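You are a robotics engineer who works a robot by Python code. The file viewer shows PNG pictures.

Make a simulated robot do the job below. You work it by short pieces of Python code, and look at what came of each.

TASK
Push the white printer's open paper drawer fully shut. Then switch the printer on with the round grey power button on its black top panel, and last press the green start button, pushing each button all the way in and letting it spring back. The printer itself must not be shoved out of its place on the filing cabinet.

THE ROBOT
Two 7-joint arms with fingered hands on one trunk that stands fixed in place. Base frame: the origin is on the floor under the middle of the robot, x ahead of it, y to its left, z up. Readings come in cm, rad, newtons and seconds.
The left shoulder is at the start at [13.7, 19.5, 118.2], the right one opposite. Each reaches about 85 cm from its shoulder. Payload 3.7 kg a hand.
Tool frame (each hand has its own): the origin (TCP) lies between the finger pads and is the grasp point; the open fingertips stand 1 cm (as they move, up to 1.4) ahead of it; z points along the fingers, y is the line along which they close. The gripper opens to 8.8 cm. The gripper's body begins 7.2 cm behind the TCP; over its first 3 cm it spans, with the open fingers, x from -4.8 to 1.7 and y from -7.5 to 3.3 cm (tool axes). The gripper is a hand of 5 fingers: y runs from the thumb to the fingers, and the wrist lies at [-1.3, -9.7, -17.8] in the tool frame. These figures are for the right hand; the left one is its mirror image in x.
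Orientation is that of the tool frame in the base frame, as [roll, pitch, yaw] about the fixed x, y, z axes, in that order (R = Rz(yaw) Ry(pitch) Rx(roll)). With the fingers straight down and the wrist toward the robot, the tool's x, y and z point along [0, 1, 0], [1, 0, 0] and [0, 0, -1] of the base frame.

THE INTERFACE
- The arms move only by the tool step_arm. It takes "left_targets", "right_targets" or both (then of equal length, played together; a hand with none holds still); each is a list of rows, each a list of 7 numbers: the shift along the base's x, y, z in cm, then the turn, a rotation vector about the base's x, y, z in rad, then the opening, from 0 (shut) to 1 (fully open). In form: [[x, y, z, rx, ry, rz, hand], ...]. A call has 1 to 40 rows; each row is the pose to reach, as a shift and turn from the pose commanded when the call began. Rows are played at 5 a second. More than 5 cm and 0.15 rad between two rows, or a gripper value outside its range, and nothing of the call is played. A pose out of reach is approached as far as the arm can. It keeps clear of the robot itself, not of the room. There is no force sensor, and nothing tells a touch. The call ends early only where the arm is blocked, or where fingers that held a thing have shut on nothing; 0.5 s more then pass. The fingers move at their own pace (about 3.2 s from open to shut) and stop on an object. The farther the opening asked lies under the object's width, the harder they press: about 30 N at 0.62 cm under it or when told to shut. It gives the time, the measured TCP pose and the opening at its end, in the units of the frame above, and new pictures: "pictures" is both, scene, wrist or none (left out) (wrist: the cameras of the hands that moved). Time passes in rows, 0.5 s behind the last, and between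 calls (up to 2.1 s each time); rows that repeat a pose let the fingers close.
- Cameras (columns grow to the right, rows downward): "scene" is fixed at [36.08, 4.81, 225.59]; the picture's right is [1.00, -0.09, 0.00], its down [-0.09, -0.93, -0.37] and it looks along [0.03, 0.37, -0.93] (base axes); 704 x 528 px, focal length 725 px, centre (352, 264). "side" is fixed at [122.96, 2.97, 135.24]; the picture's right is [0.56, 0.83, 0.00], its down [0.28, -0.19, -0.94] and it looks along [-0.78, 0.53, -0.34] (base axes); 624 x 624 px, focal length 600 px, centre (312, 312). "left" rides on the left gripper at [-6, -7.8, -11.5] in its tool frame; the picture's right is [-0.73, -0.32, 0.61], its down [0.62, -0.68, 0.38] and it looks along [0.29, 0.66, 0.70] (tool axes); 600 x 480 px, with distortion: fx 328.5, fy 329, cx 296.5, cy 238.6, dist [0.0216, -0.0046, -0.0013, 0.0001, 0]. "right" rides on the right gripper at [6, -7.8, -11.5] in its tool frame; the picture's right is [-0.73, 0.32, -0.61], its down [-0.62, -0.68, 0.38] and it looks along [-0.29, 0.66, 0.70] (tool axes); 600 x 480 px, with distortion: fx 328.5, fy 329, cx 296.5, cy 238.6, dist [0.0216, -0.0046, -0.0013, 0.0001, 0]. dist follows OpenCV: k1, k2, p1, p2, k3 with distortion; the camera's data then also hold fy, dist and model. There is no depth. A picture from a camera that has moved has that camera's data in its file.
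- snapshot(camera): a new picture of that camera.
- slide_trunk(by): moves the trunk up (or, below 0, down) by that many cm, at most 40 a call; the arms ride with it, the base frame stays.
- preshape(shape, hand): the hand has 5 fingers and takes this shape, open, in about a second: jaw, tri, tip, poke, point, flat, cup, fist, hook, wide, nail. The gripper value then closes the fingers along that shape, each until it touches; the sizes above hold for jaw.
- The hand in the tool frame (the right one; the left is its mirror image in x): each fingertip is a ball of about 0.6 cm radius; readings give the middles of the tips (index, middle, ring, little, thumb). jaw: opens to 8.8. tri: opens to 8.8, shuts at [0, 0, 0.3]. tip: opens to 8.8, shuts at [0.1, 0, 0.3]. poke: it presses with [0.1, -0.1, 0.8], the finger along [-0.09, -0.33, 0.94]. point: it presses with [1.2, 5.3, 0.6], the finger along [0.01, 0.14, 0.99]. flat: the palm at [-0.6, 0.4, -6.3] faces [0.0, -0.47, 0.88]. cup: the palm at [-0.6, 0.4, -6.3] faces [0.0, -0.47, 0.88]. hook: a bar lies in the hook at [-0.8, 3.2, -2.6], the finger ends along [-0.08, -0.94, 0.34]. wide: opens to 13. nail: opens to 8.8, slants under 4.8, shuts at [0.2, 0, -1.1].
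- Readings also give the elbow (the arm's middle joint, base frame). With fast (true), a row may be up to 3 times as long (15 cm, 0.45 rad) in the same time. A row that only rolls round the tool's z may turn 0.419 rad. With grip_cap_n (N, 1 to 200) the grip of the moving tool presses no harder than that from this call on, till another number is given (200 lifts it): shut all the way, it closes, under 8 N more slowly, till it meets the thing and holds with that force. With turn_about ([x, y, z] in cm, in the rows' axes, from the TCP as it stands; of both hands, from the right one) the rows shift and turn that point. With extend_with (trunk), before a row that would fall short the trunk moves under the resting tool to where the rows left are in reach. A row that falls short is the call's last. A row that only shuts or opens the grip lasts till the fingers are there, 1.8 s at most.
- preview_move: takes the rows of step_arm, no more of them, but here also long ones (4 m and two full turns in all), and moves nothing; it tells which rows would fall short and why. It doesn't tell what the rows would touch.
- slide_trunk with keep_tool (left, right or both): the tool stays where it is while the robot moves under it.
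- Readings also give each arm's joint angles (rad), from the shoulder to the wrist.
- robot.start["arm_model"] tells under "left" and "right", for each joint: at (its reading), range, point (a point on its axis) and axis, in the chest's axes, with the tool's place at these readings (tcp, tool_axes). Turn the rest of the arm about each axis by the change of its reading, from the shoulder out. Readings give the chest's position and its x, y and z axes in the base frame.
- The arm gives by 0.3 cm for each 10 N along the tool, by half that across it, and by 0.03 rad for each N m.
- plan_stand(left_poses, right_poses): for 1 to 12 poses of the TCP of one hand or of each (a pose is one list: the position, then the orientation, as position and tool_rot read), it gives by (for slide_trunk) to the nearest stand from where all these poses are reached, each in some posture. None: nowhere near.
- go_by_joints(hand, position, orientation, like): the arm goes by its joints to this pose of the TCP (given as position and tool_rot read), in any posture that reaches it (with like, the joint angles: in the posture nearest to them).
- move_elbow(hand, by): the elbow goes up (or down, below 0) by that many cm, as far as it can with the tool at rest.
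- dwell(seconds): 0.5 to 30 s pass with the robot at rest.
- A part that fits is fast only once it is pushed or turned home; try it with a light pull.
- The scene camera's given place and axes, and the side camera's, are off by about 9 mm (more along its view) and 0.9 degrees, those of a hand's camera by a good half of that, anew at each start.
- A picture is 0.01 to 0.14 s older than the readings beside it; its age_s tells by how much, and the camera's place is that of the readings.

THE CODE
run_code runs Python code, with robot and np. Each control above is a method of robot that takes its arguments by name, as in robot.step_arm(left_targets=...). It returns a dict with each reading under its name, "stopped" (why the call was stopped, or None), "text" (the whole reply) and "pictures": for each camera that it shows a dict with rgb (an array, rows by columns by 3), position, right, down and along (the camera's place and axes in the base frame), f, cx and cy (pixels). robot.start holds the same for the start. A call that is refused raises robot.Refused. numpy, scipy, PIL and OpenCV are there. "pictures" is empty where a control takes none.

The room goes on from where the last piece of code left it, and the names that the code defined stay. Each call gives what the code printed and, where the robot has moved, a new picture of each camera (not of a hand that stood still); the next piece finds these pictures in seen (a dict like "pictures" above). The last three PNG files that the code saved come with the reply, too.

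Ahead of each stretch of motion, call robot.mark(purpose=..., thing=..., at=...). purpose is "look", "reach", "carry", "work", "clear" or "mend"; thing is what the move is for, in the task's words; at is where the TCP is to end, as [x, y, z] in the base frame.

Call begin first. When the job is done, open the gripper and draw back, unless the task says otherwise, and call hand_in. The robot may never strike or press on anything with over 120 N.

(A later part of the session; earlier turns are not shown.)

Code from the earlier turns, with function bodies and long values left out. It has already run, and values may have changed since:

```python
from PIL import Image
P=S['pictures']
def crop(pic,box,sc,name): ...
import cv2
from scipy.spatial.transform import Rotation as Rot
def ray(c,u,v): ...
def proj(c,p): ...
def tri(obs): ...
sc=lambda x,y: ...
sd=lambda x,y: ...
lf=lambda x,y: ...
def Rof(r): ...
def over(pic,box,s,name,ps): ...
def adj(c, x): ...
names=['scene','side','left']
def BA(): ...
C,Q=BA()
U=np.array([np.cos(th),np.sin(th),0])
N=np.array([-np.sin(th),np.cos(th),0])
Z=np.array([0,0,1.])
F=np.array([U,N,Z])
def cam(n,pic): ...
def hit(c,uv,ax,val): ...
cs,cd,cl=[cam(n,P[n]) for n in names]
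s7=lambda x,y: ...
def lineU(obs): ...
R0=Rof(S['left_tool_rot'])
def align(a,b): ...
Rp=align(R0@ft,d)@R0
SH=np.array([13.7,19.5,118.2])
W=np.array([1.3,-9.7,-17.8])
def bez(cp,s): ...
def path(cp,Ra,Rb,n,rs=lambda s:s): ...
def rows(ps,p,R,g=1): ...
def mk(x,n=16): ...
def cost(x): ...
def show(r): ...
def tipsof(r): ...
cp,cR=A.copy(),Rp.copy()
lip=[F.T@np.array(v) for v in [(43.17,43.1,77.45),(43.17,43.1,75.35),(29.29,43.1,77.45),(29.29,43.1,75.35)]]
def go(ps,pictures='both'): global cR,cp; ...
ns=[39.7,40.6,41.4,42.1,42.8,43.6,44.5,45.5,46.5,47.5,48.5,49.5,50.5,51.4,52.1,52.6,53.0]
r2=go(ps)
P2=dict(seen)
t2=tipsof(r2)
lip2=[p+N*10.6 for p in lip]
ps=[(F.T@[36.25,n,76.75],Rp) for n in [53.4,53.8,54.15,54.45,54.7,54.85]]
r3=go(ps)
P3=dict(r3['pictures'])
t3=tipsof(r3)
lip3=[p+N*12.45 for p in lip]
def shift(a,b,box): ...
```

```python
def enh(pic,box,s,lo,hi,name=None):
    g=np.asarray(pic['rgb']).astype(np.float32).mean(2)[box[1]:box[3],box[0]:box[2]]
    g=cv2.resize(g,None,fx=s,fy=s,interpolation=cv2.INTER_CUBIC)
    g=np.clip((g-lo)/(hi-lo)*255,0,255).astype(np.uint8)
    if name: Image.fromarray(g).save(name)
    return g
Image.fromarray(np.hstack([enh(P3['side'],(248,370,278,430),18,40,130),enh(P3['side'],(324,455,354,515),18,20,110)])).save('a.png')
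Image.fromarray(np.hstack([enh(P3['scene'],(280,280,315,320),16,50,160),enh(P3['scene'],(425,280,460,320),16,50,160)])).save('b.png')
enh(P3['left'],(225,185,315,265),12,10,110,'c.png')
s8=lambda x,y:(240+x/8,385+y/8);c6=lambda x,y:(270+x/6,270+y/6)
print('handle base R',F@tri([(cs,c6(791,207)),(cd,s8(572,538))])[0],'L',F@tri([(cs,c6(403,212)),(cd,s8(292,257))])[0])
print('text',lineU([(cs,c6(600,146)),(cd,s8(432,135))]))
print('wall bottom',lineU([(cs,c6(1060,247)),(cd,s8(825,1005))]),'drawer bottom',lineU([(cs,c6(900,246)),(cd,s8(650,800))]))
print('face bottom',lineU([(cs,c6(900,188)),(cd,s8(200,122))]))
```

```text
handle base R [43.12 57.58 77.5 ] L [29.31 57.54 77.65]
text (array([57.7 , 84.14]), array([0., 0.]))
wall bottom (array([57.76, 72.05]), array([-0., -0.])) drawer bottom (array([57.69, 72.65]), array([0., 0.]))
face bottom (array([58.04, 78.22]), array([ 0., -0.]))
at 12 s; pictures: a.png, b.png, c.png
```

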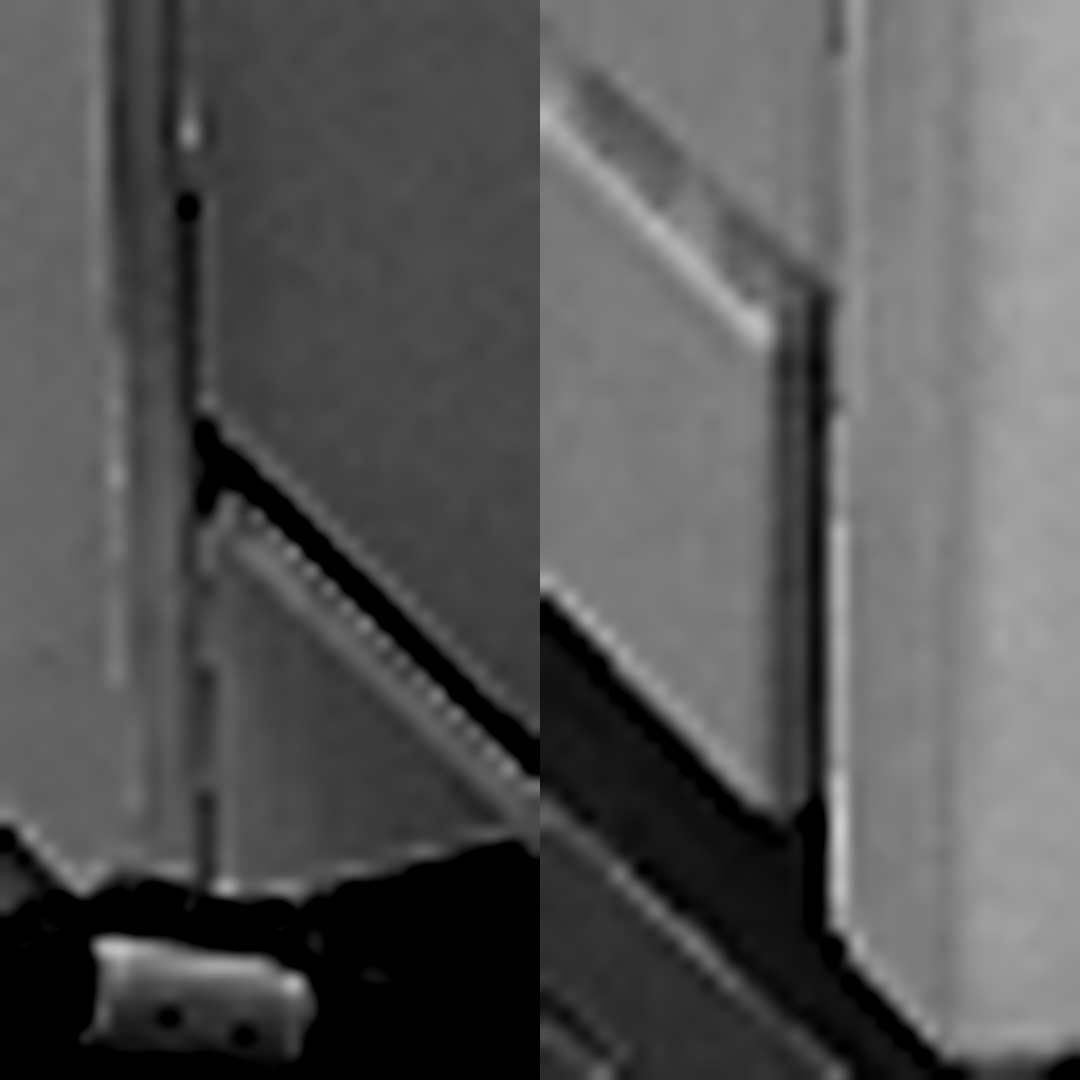

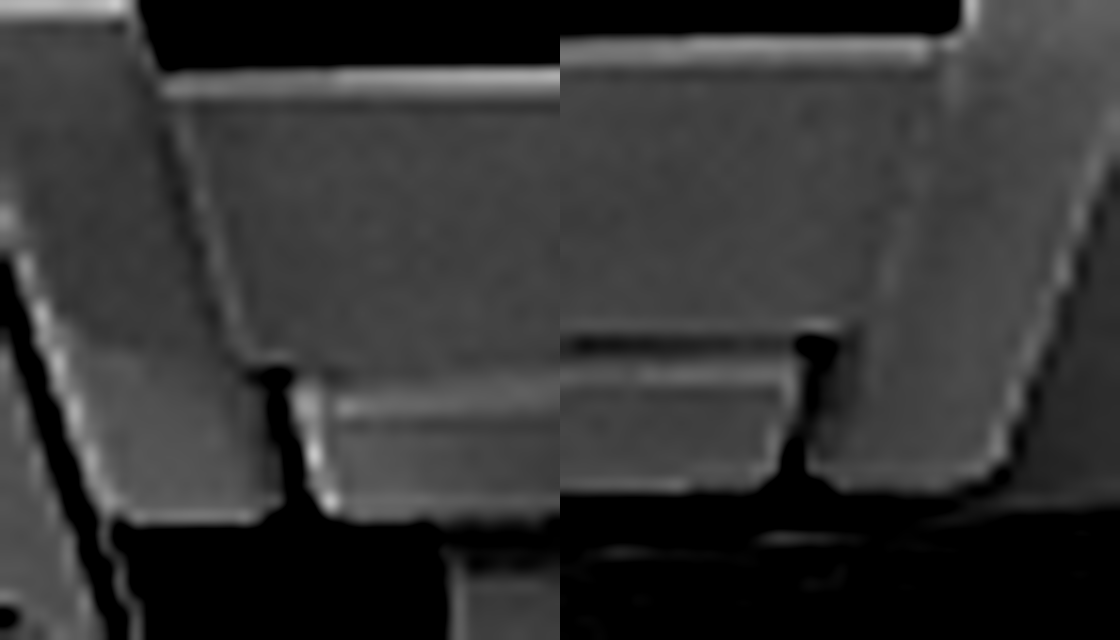

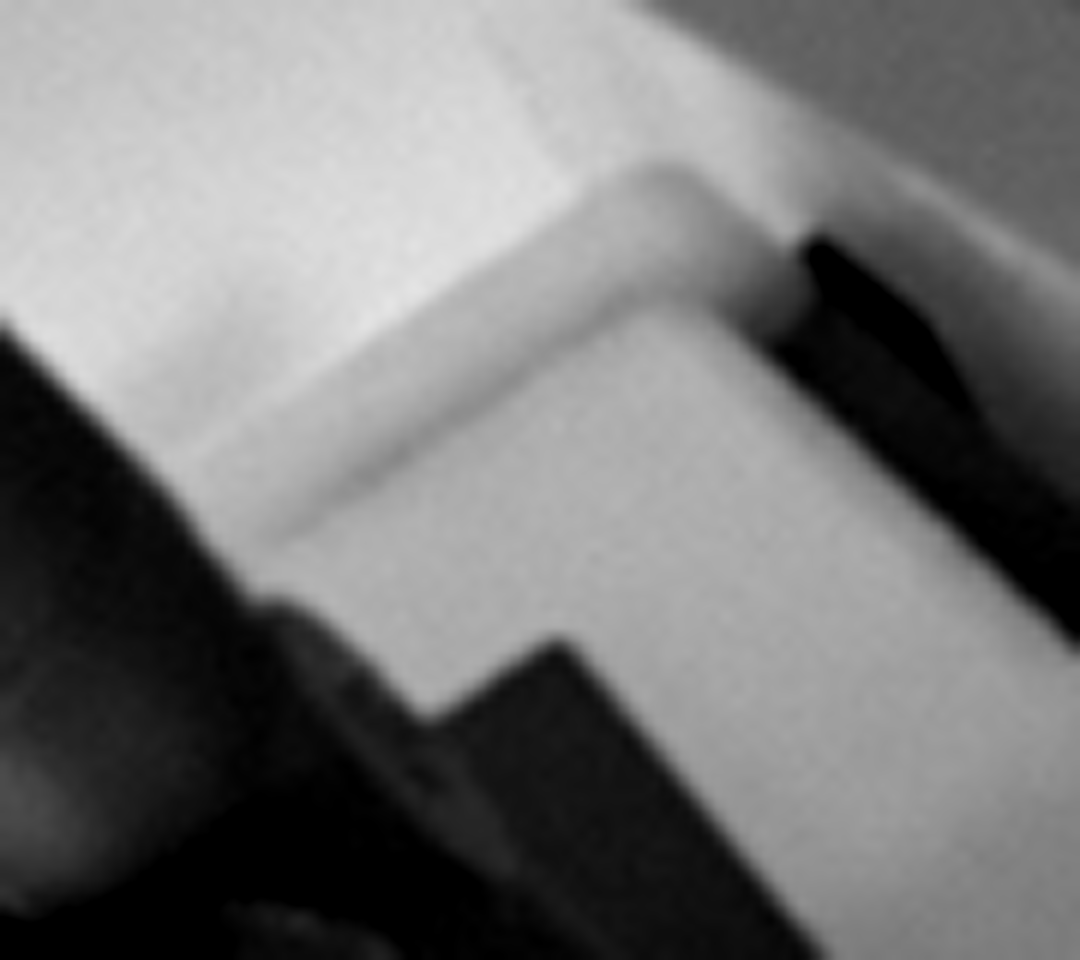

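```python
tipT=np.array([-0.17,0.05,0.25])
Rb=Rot.from_euler('z',0.55).as_matrix()@Rot.from_euler('y',-0.17).as_matrix()@R0
def tcp_for(btn,h): return btn+Z*(0.6+h)-Rb@tipT
G=tcp_for(Q['grey'],1.5)
hand=np.array([[x,y,z] for x in np.linspace(-2,4.8,4) for y in np.linspace(-4.6,3.5,4) for z in np.linspace(-10.9,-1.2,4)])
def boxd(l,lo,hi): return np.linalg.norm(np.maximum(0,np.maximum(np.array(lo)-l,l-np.array(hi))),axis=1).min()
ps=path([cp,cp-N*6,F.T@[42,47,90],F.T@[45.5,50,103],G+Z*5,G],Rp,Rb,22,lambda s:bez([[0],[0],[1],[1]],s)[0]*0.6+0.4*s)
for q,M in ps:
    l=(q+hand@M.T)@F.T; t=(F@(q+M@tipT))[None]
    print(F@q,round(boxd(l,[18,57.6,72],[54.5,99,93.4]),1),round(boxd(l,[29,55.1,75.3],[43.3,58,77.5]),1),round(boxd(t,[29,55.1,75.3],[43.3,58,77.5]),1),np.linalg.norm(q+M@W-SH).round(1))
rw=np.array(rows(ps,cp,cR));dd=np.diff(np.vstack([np.zeros(7),rw]),axis=0)
print(np.linalg.norm(dd[:,:3],axis=1).max(),np.linalg.norm(dd[:,3:6],axis=1).max())
print(robot.preview_move(left_targets=rw.tolist())['text'],G+Rb@tipT)
```

```text
[36.27 54.33 76.79] 1.8 1.0 0.6 40.0
[36.35 53.62 76.99] 2.4 1.6 1.3 39.5
[36.55 52.8  77.46] 3.1 2.6 2.1 38.6
[36.9  51.95 78.31] 3.9 3.7 3.0 37.5
[37.42 51.14 79.59] 4.6 5.0 4.2 36.1
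[38.12 50.46 81.33] 5.1 6.5 5.7 34.6
[38.97 49.97 83.46] 5.5 8.3 7.6 32.9
[39.94 49.75 85.89] 5.5 10.3 9.7 31.5
[40.97 49.84 88.47] 5.4 12.4 11.9 30.5
[42.03 50.25 91.04] 5.0 14.6 14.1 30.1
[43.06 50.98 93.43] 5.3 16.6 16.2 30.4
[44.02 52.   95.47] 5.8 18.3 18.0 31.4
[44.88 53.23 97.07] 6.3 19.7 19.5 32.8
[45.62 54.59 98.16] 6.5 20.6 20.5 34.5
[46.23 55.98 98.73] 6.5 21.2 21.2 36.2
[46.71 57.27 98.84] 6.2 21.3 21.4 37.8
[47.06 58.38 98.57] 5.7 21.1 21.2 39.1
[47.3  59.25 98.05] 5.1 20.7 20.8 40.2
[47.45 59.85 97.39] 4.4 20.2 20.2 41.0
[47.53 60.2  96.72] 3.7 19.6 19.6 41.6
[47.56 60.35 96.13] 3.1 19.0 19.1 41.9
[47.57 60.38 95.69] 2.7 18.6 18.6 42.0
2.8096657148543795 0.12191778214283518
every row is in reach
left fingertips at the last pose, as now bent (base frame): [[52.5, 55.9, 95.4], [51.2, 56.3, 99.5], [50.2, 57.2, 100.2], [49.5, 57.9, 100.6], [52.0, 55.2, 99.0]] [52.72 56.   95.45]
at 12 s; pictures: scene, side
```

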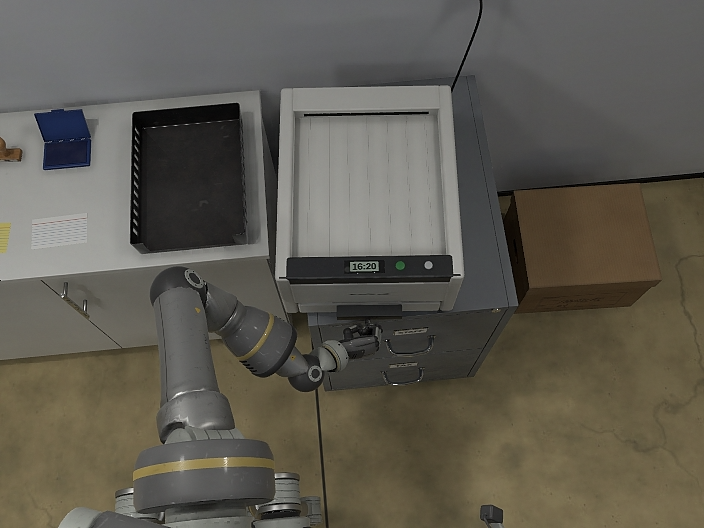

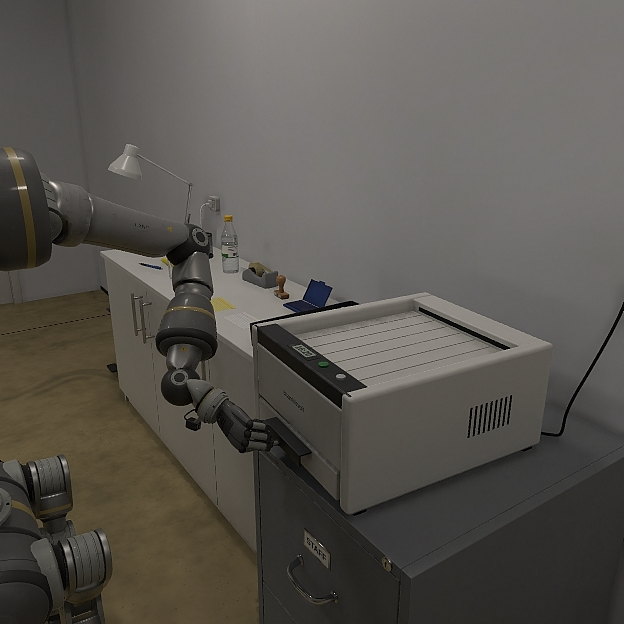

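```python
robot.mark(purpose='reach',thing='round grey power button',at=G.tolist())
r4=go(ps)
def allpics(r):
    Pn=dict(r['pictures'])
    for n in names:
        if n not in Pn: Pn[n]=robot.snapshot(camera=n)['pictures'][n]
    return Pn
def views(r,Pn):
    t=tipsof(r)[:1]+[Q['grey'],Q['green']]
    over(cam('scene',Pn['scene']),(335,220,465,310),8,'a.png',t)
    over(cam('side',Pn['side']),(280,315,380,400),10,'b.png',t)
    over(cam('left',Pn['left']),(210,230,410,430),5,'c.png',t)
P4=allpics(r4);views(r4,P4)
print('drawer shift px',shift(P3['side'],P4['side'],(290,440,318,470)))
```

```text
stopped None
time 16.3
left_position [52.43, 55.99, 95.6]
left_tool_rot [2.976, 0.001, 2.122]
left_opening 0.0
left_fingertips [[-0.16, -0.09, 0.13], [0.74, -0.24, -3.99], [2.18, -0.62, -4.65], [3.13, -0.73, -5.21], [-0.46, -0.17, -3.54]]
left_joint angles [-0.251, 1.208, 0.62, 1.906, 0.757, -1.077, 0.768]
left_elbow [10.49, 51.05, 108.06]
chest position [11.75, 0.02, 118.7]
TCP in printer frame [47.46 60.26 95.6 ]
cmd [47.57 60.38 95.69] tip [47.5  60.09 95.46] rot err [-3.96  4.61  1.  ]
drawer shift px (0.847, array([-0.13, -1.02], dtype=float32))
at 16 s; pictures: scene, left, side, a.png, b.png, c.png
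```

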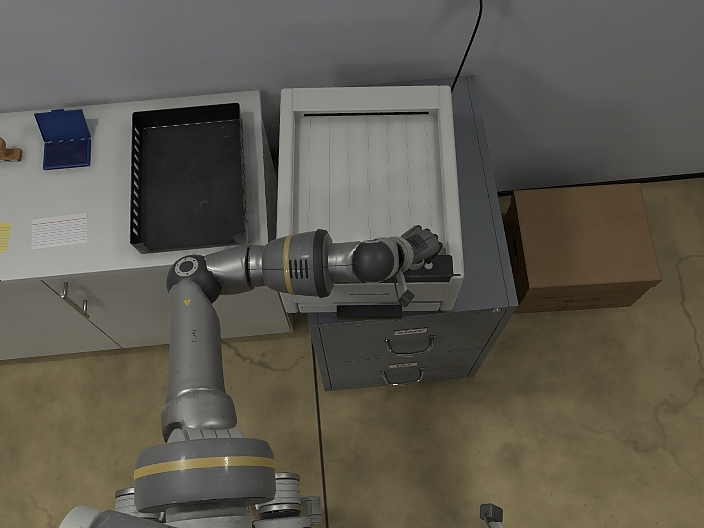

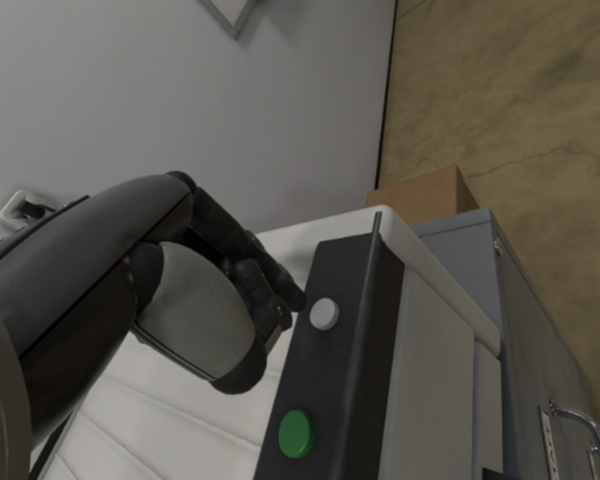

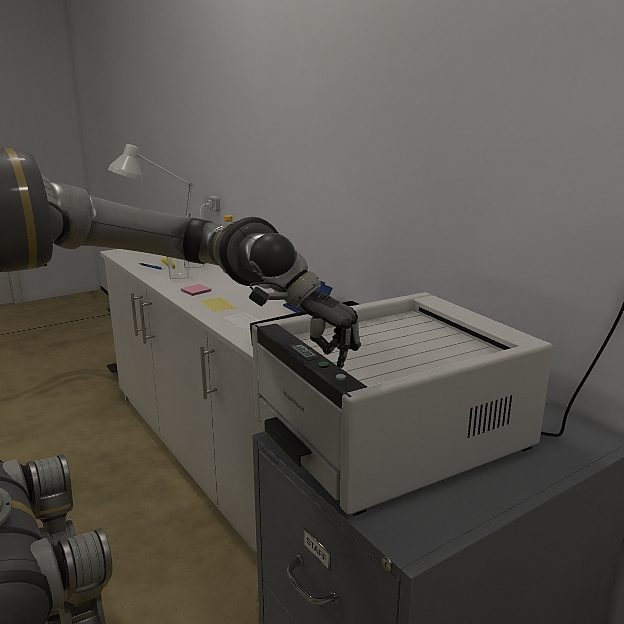

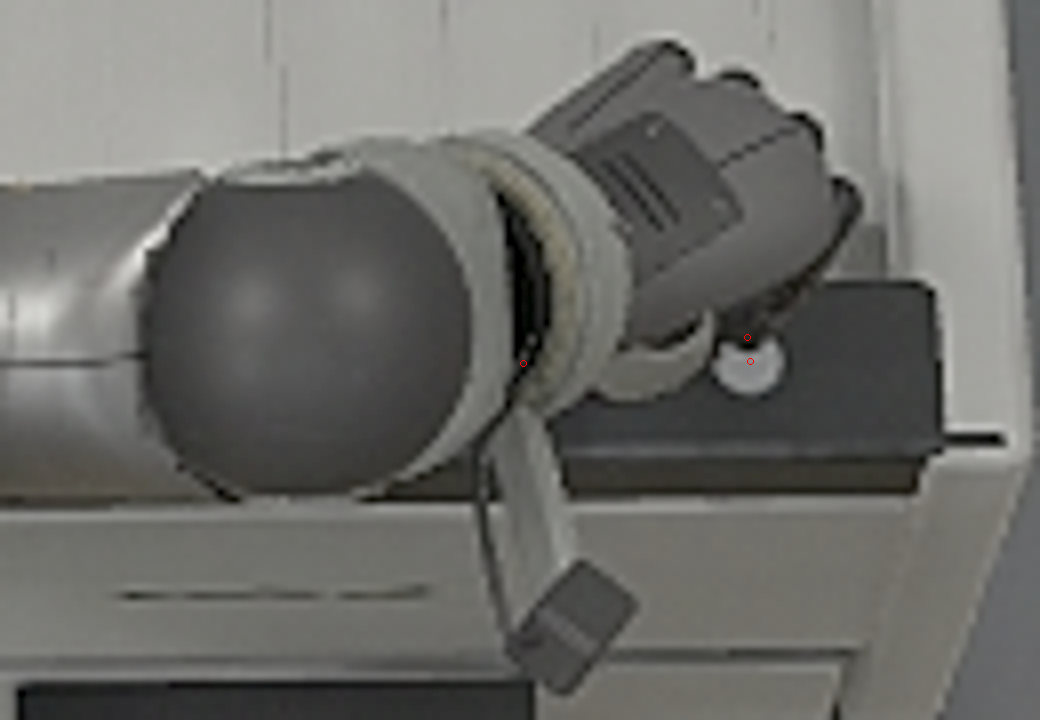

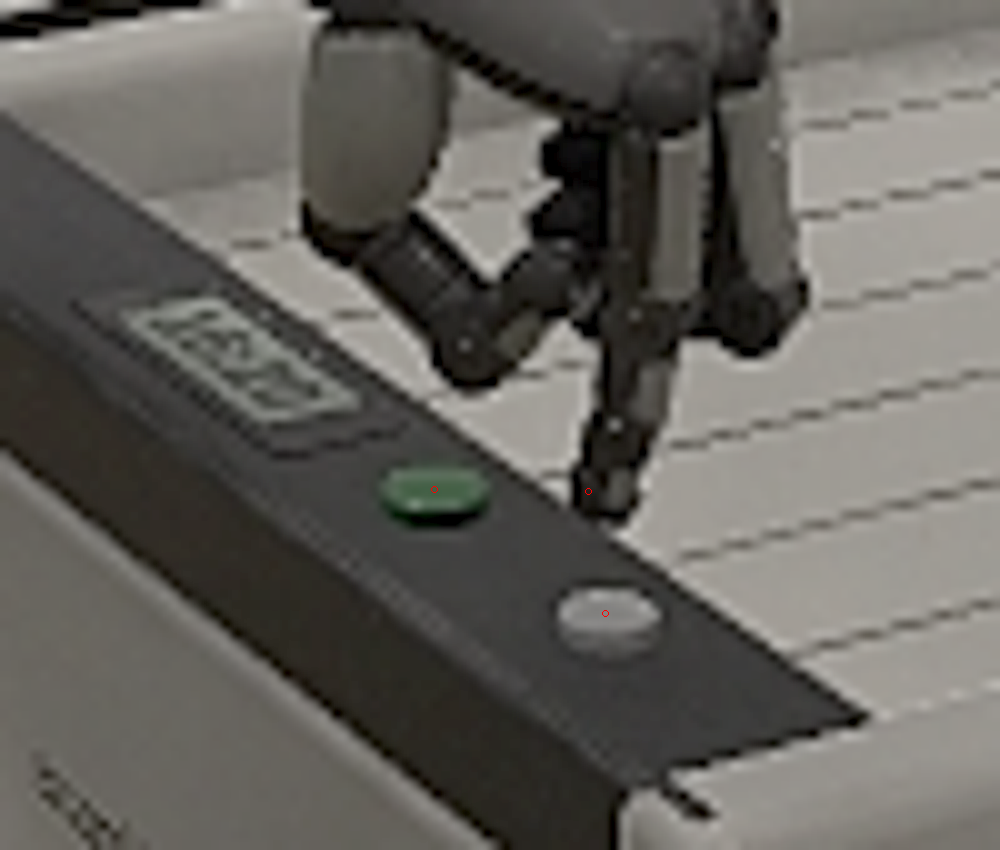

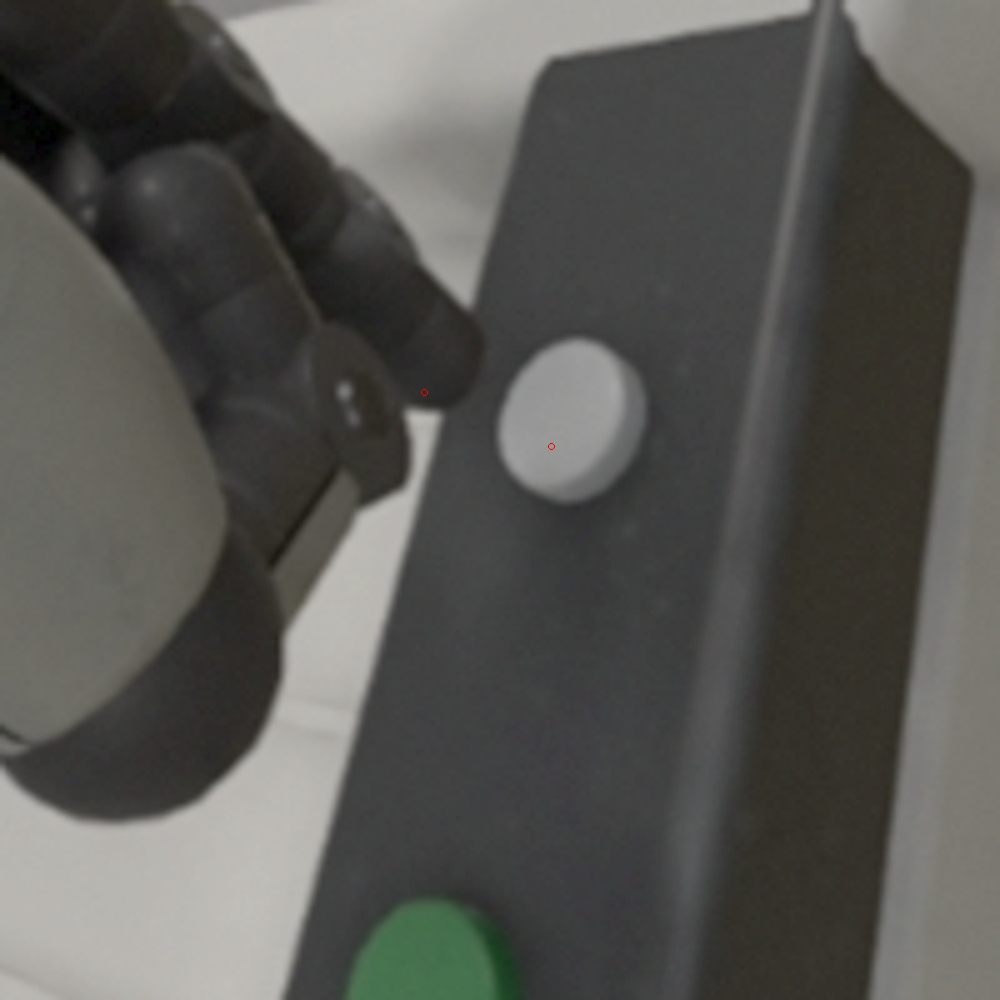

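```python
va=lambda x,y:(335+x/8,220+y/8);vb=lambda x,y:(280+x/10,315+y/10);vc=lambda x,y:(210+x/5,230+y/5)
c4=cam('left',P4['left'])
t,rt=tri([(cs,va(748,327)),(cd,vb(606,488)),(c4,vc(430,352))])
b,rb=tri([(cs,va(749,361)),(cd,vb(608,612)),(c4,vc(562,413))])
g,rg=tri([(cs,sc(652,177)),(cd,vb(434,487)),(c4,(294,434))])
print(F@t,rt,F@b,rb,F@g,rg,F@(b-t),F@(g-b))
Image.fromarray(np.hstack([enh(P3['side'],(285,435,350,510),9,10,110),enh(P4['side'],(285,435,350,510),9,10,110)])).save('a.png')
print(shift(P3['side'],P4['side'],(300,444,318,456)),shift(P3['side'],P4['side'],(315,455,335,480)))
```

```text
[47.7  60.25 95.53] [array([0.98, 0.4 ]), array([-0.24,  0.22]), array([-3.31,  3.38])] [47.88 60.22 93.46] [array([0.94, 0.22]), array([-0.17, -0.02]), array([-1.61,  3.27])] [42.41 60.25 93.45] [array([0.96, 0.27]), array([0.19, 0.22]), array([-2.39,  5.51])] [ 0.18 -0.02 -2.06] [-5.48  0.02 -0.01]
Traceback (most recent call last):
  File "code15", line 9, in <module>
    print(shift(P3['side'],P4['side'],(300,444,318,456)),shift(P3['side'],P4['side'],(315,455,335,480)))
                                                         ~~~~~^^^^^^^^^^^^^^^^^^^^^^^^^^^^^^^^^^^^^^^^^
  File "code11", line 16, in shift
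    cc,w=cv2.findTransformECC(g(a),g(b),w,cv2.MOTION_TRANSLATION);return round(cc,3),w[:,2]
         ~~~~~~~~~~~~~~~~~~~~^^^^^^^^^^^^^^^^^^^^^^^^^^^^^^^^^^^^
cv2.error: OpenCV(4.12.0) /io/opencv/modules/video/src/ecc.cpp:574: error: (-7:Iterations do not converge) NaN encountered. in function 'findTransformECC'
at 16 s; pictures: a.png
```

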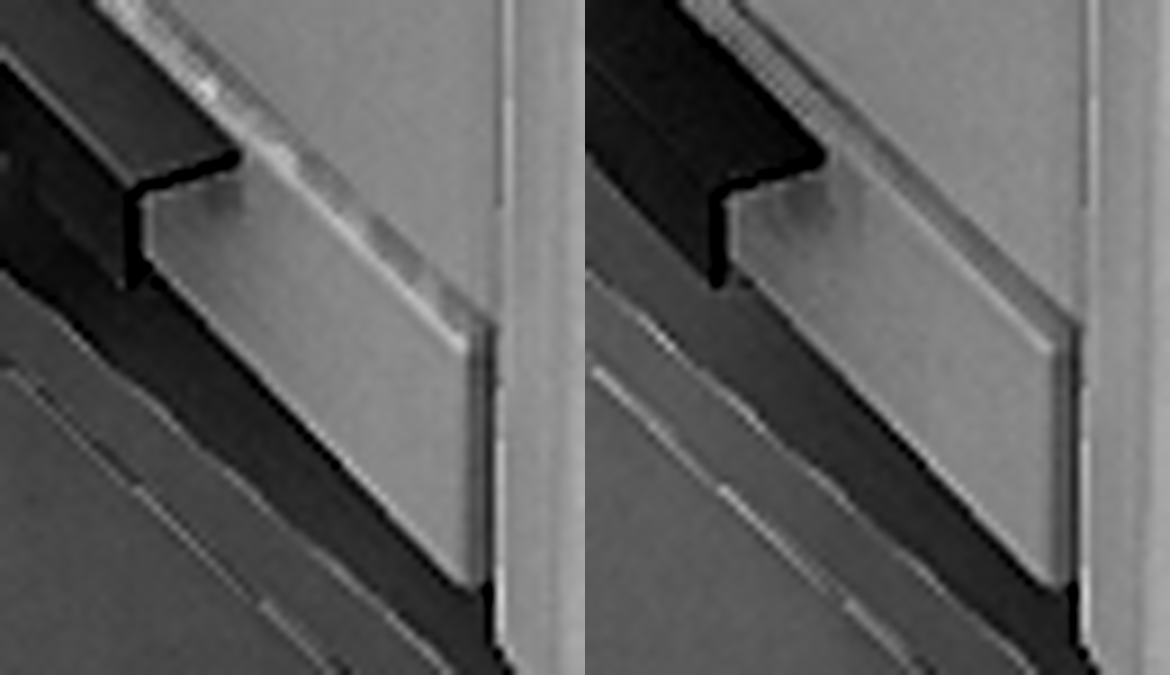

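```python
ln=[F.T@np.array(v) for v in [(u,57.7,z) for u in (44,47,50,53) for z in (72.3,)]+[(u,57.7,77.9) for u in (44,47,50)]]
over(c4,(420,300,540,480),6,'a.png',ln)
```

```text
at 16 s; pictures: a.png
```

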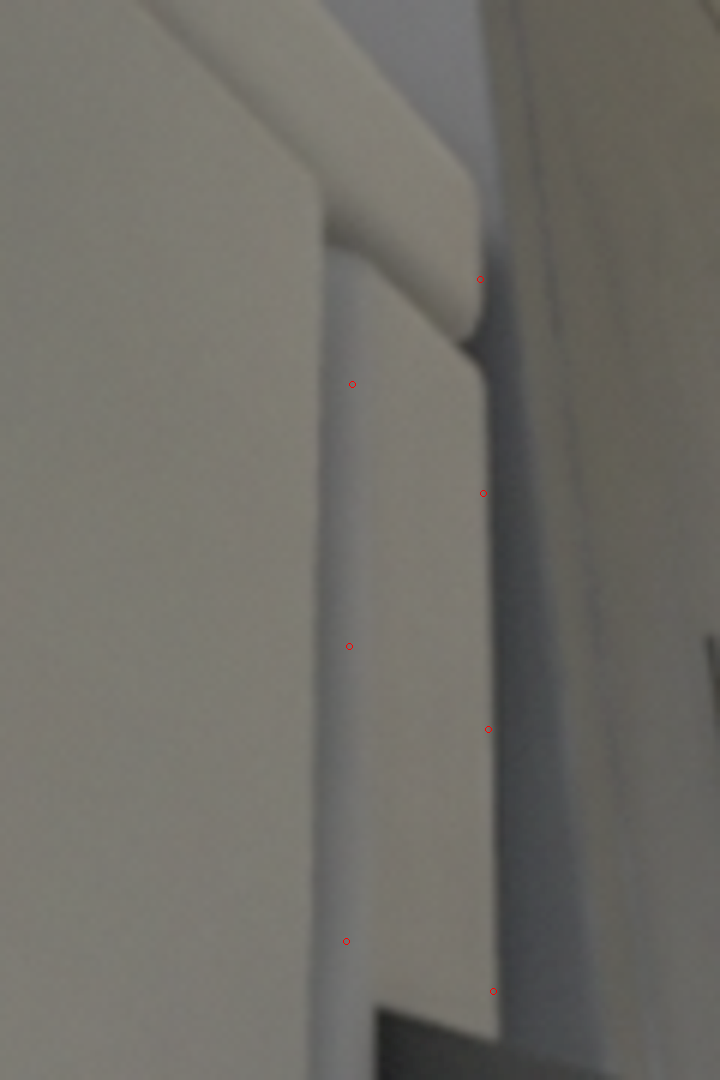

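```python
v6=lambda x,y:(420+x/6,300+y/6)
print(F@c4['position'])
s18=lambda x,y:(324+(x-540)/18,455+y/18)
print('wall bottom',lineU([(c4,v6(482,270)),(cd,s18(890,1008))]))
print('drawer bottom',lineU([(c4,v6(487,450)),(cd,s18(650,706))]))
print('face bottom',lineU([(c4,v6(322,400)),(cd,s18(700,182))]))
print('drawer top round end',lineU([(c4,v6(378,400)),(cd,s18(680,275))]))
print('handle base R',F@tri([(c4,v6(377,1005)),(cd,s8(572,538))])[0])
c3=cam('left',P3['left']);l12=lambda x,y:(225+x/12,185+y/12)
print('wall bottom',lineU([(c4,v6(482,270)),(c3,l12(740,203))]),'drawer bottom',lineU([(c4,v6(487,450)),(c3,l12(850,440))]))
```

```text
[ 43.64  49.27 105.79]
wall bottom (array([57.73, 72.08]), array([-0., -0.]))
drawer bottom (array([57.49, 72.95]), array([-0., -0.]))
face bottom (array([57.78, 78.72]), array([-0., -0.]))
drawer top round end (array([57.36, 78.09]), array([-0., -0.]))
handle base R [43.47 57.39 77.75]
wall bottom (array([57.78, 71.91]), array([ 0., -0.])) drawer bottom (array([57.54, 72.77]), array([0., 0.]))
at 16 s; pictures: none, as the robot has not moved
```

```python
H=cp+U*0.17
ps=[(H-Z*dz-U*du,Rb) for dz,du in [(0.5,.08),(1.0,0),(1.4,0),(1.75,0),(2.05,0),(2.3,0)]]
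robot.mark(purpose='work',thing='round grey power button',at=ps[-1][0].tolist())
r5=go(ps);P5=allpics(r5);views(r5,P5)
```

```text
stopped None
time 17.9
left_position [52.62, 56.07, 94.0]
left_tool_rot [2.964, 0.002, 2.122]
left_opening 0.0
left_fingertips [[-0.23, -0.08, 0.21], [0.74, -0.24, -3.99], [2.18, -0.62, -4.65], [3.13, -0.73, -5.21], [-0.46, -0.17, -3.54]]
left_joint angles [-0.243, 1.199, 0.565, 1.89, 0.719, -1.031, 0.791]
left_elbow [10.41, 51.21, 107.81]
chest position [11.59, 0.02, 118.8]
TCP in printer frame [47.64 60.36 94.  ]
cmd [47.74 60.38 93.39] tip [47.74 60.15 93.78] rot err [ 1.46 -6.14  1.01]
at 18 s; pictures: scene, left, side, a.png, b.png, c.png
```

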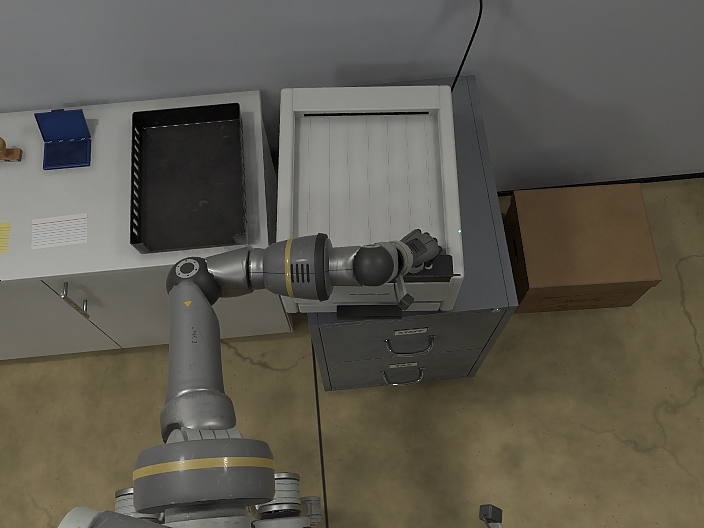

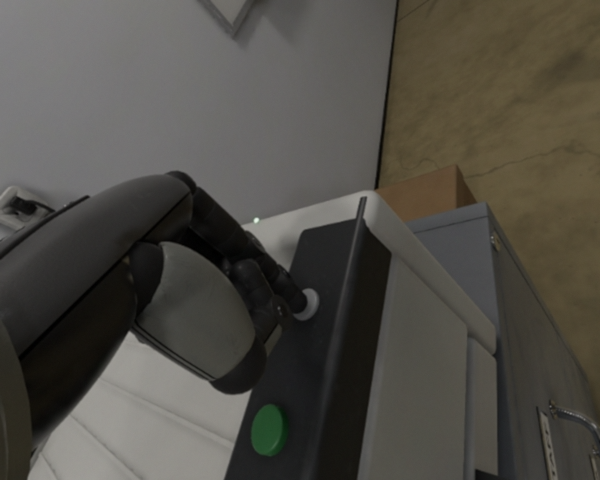

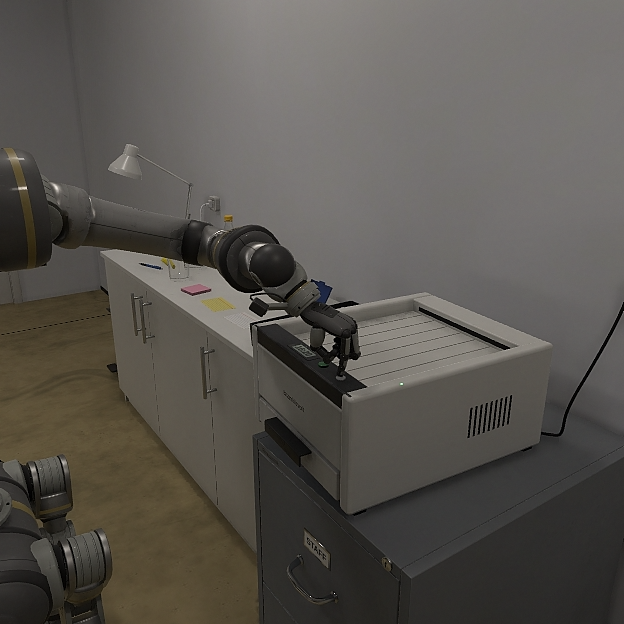

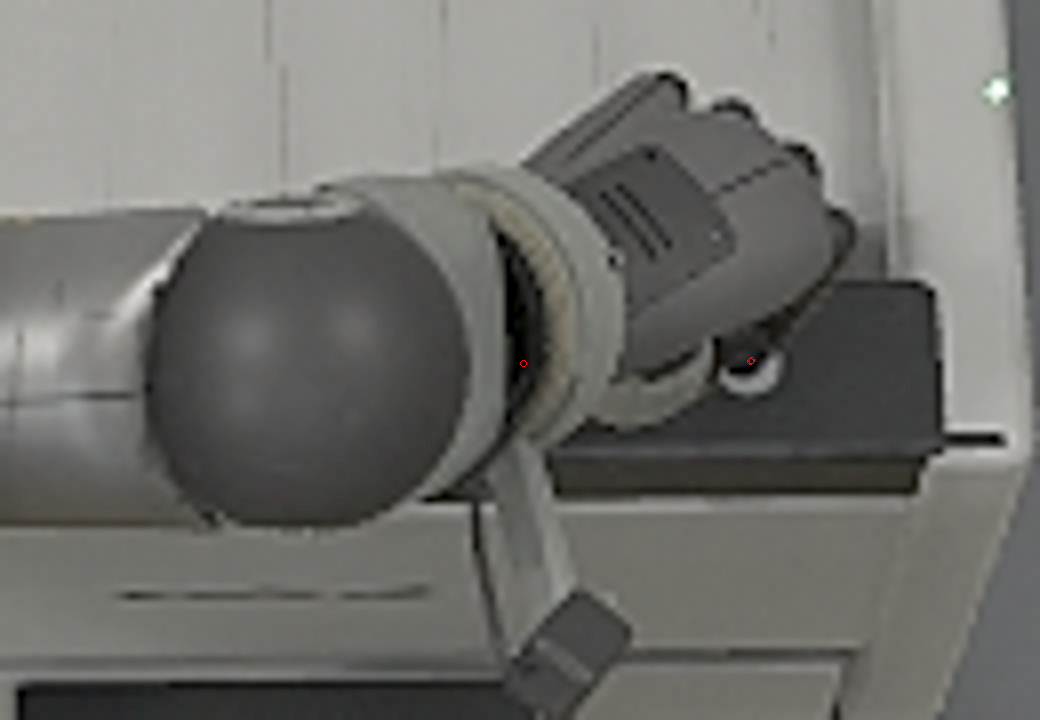

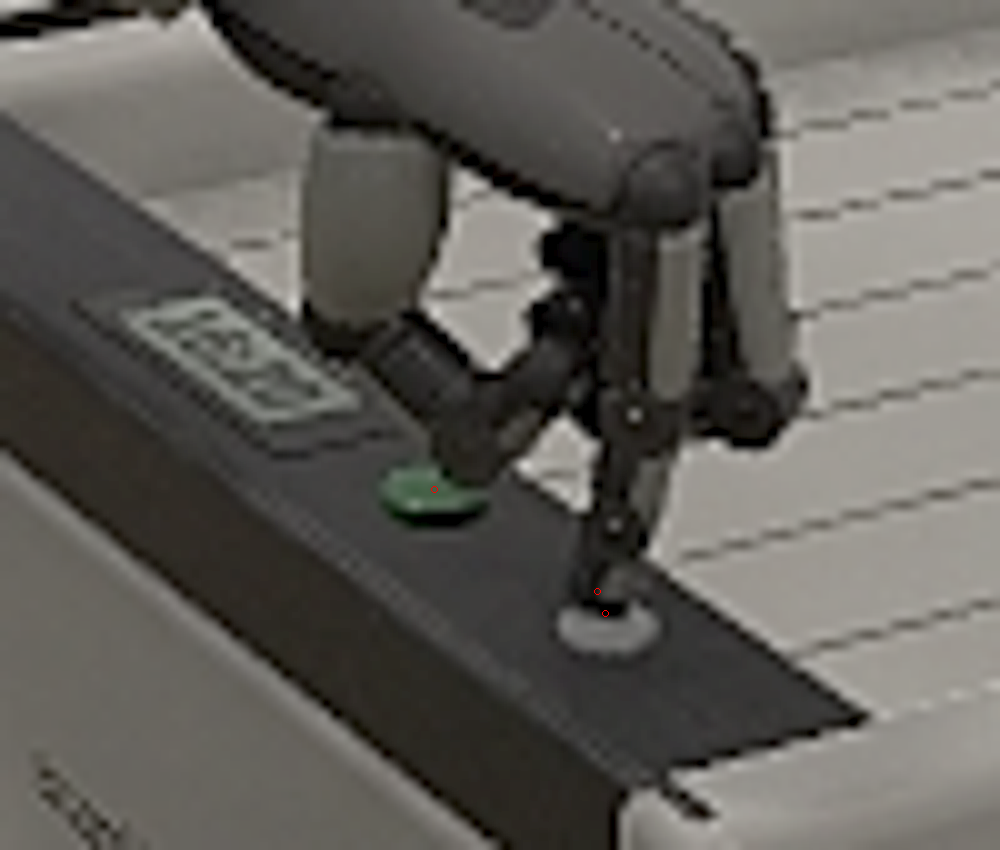

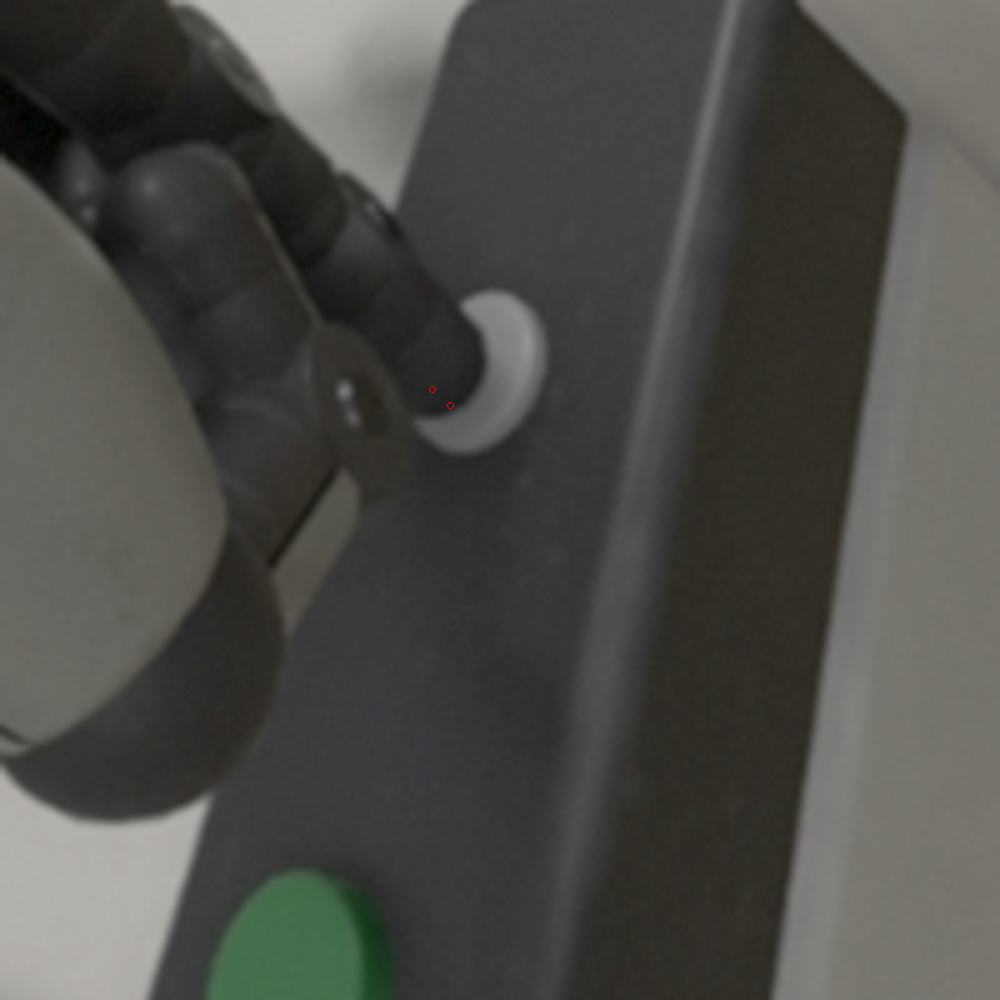

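```python
seq=[(0,-1.6),(0,-0.8),(0.3,0.0),(1.3,0.5),(2.75,0.7),(4.2,0.5),(5.15,0.1),(5.48,-0.45),(5.48,-1.0),(5.48,-1.4),(5.48,-1.75),(5.48,-2.05),(5.48,-2.3)]
ps=[(H-U*du+Z*dz,Rb) for du,dz in seq]
robot.mark(purpose='work',thing='green start button',at=ps[-1][0].tolist())
r6=go(ps);P6=allpics(r6);views(r6,P6)
```

```text
stopped None
time 21.0
left_position [47.27, 56.6, 93.93]
left_tool_rot [2.966, 0.001, 2.123]
left_opening 0.0
left_fingertips [[-0.23, -0.08, 0.21], [0.74, -0.24, -3.99], [2.18, -0.62, -4.65], [3.13, -0.73, -5.21], [-0.47, -0.32, -3.53]]
left_joint angles [-0.356, 1.005, 0.78, 2.007, 0.728, -1.098, 0.63]
left_elbow [5.81, 48.92, 104.38]
chest position [11.59, 0.04, 118.84]
TCP in printer frame [42.26 60.43 93.93]
cmd [42.26 60.38 93.39] tip [42.37 60.22 93.71] rot err [ 1.27 -3.91  2.01]
at 21 s; pictures: scene, left, side, a.png, b.png, c.png
```

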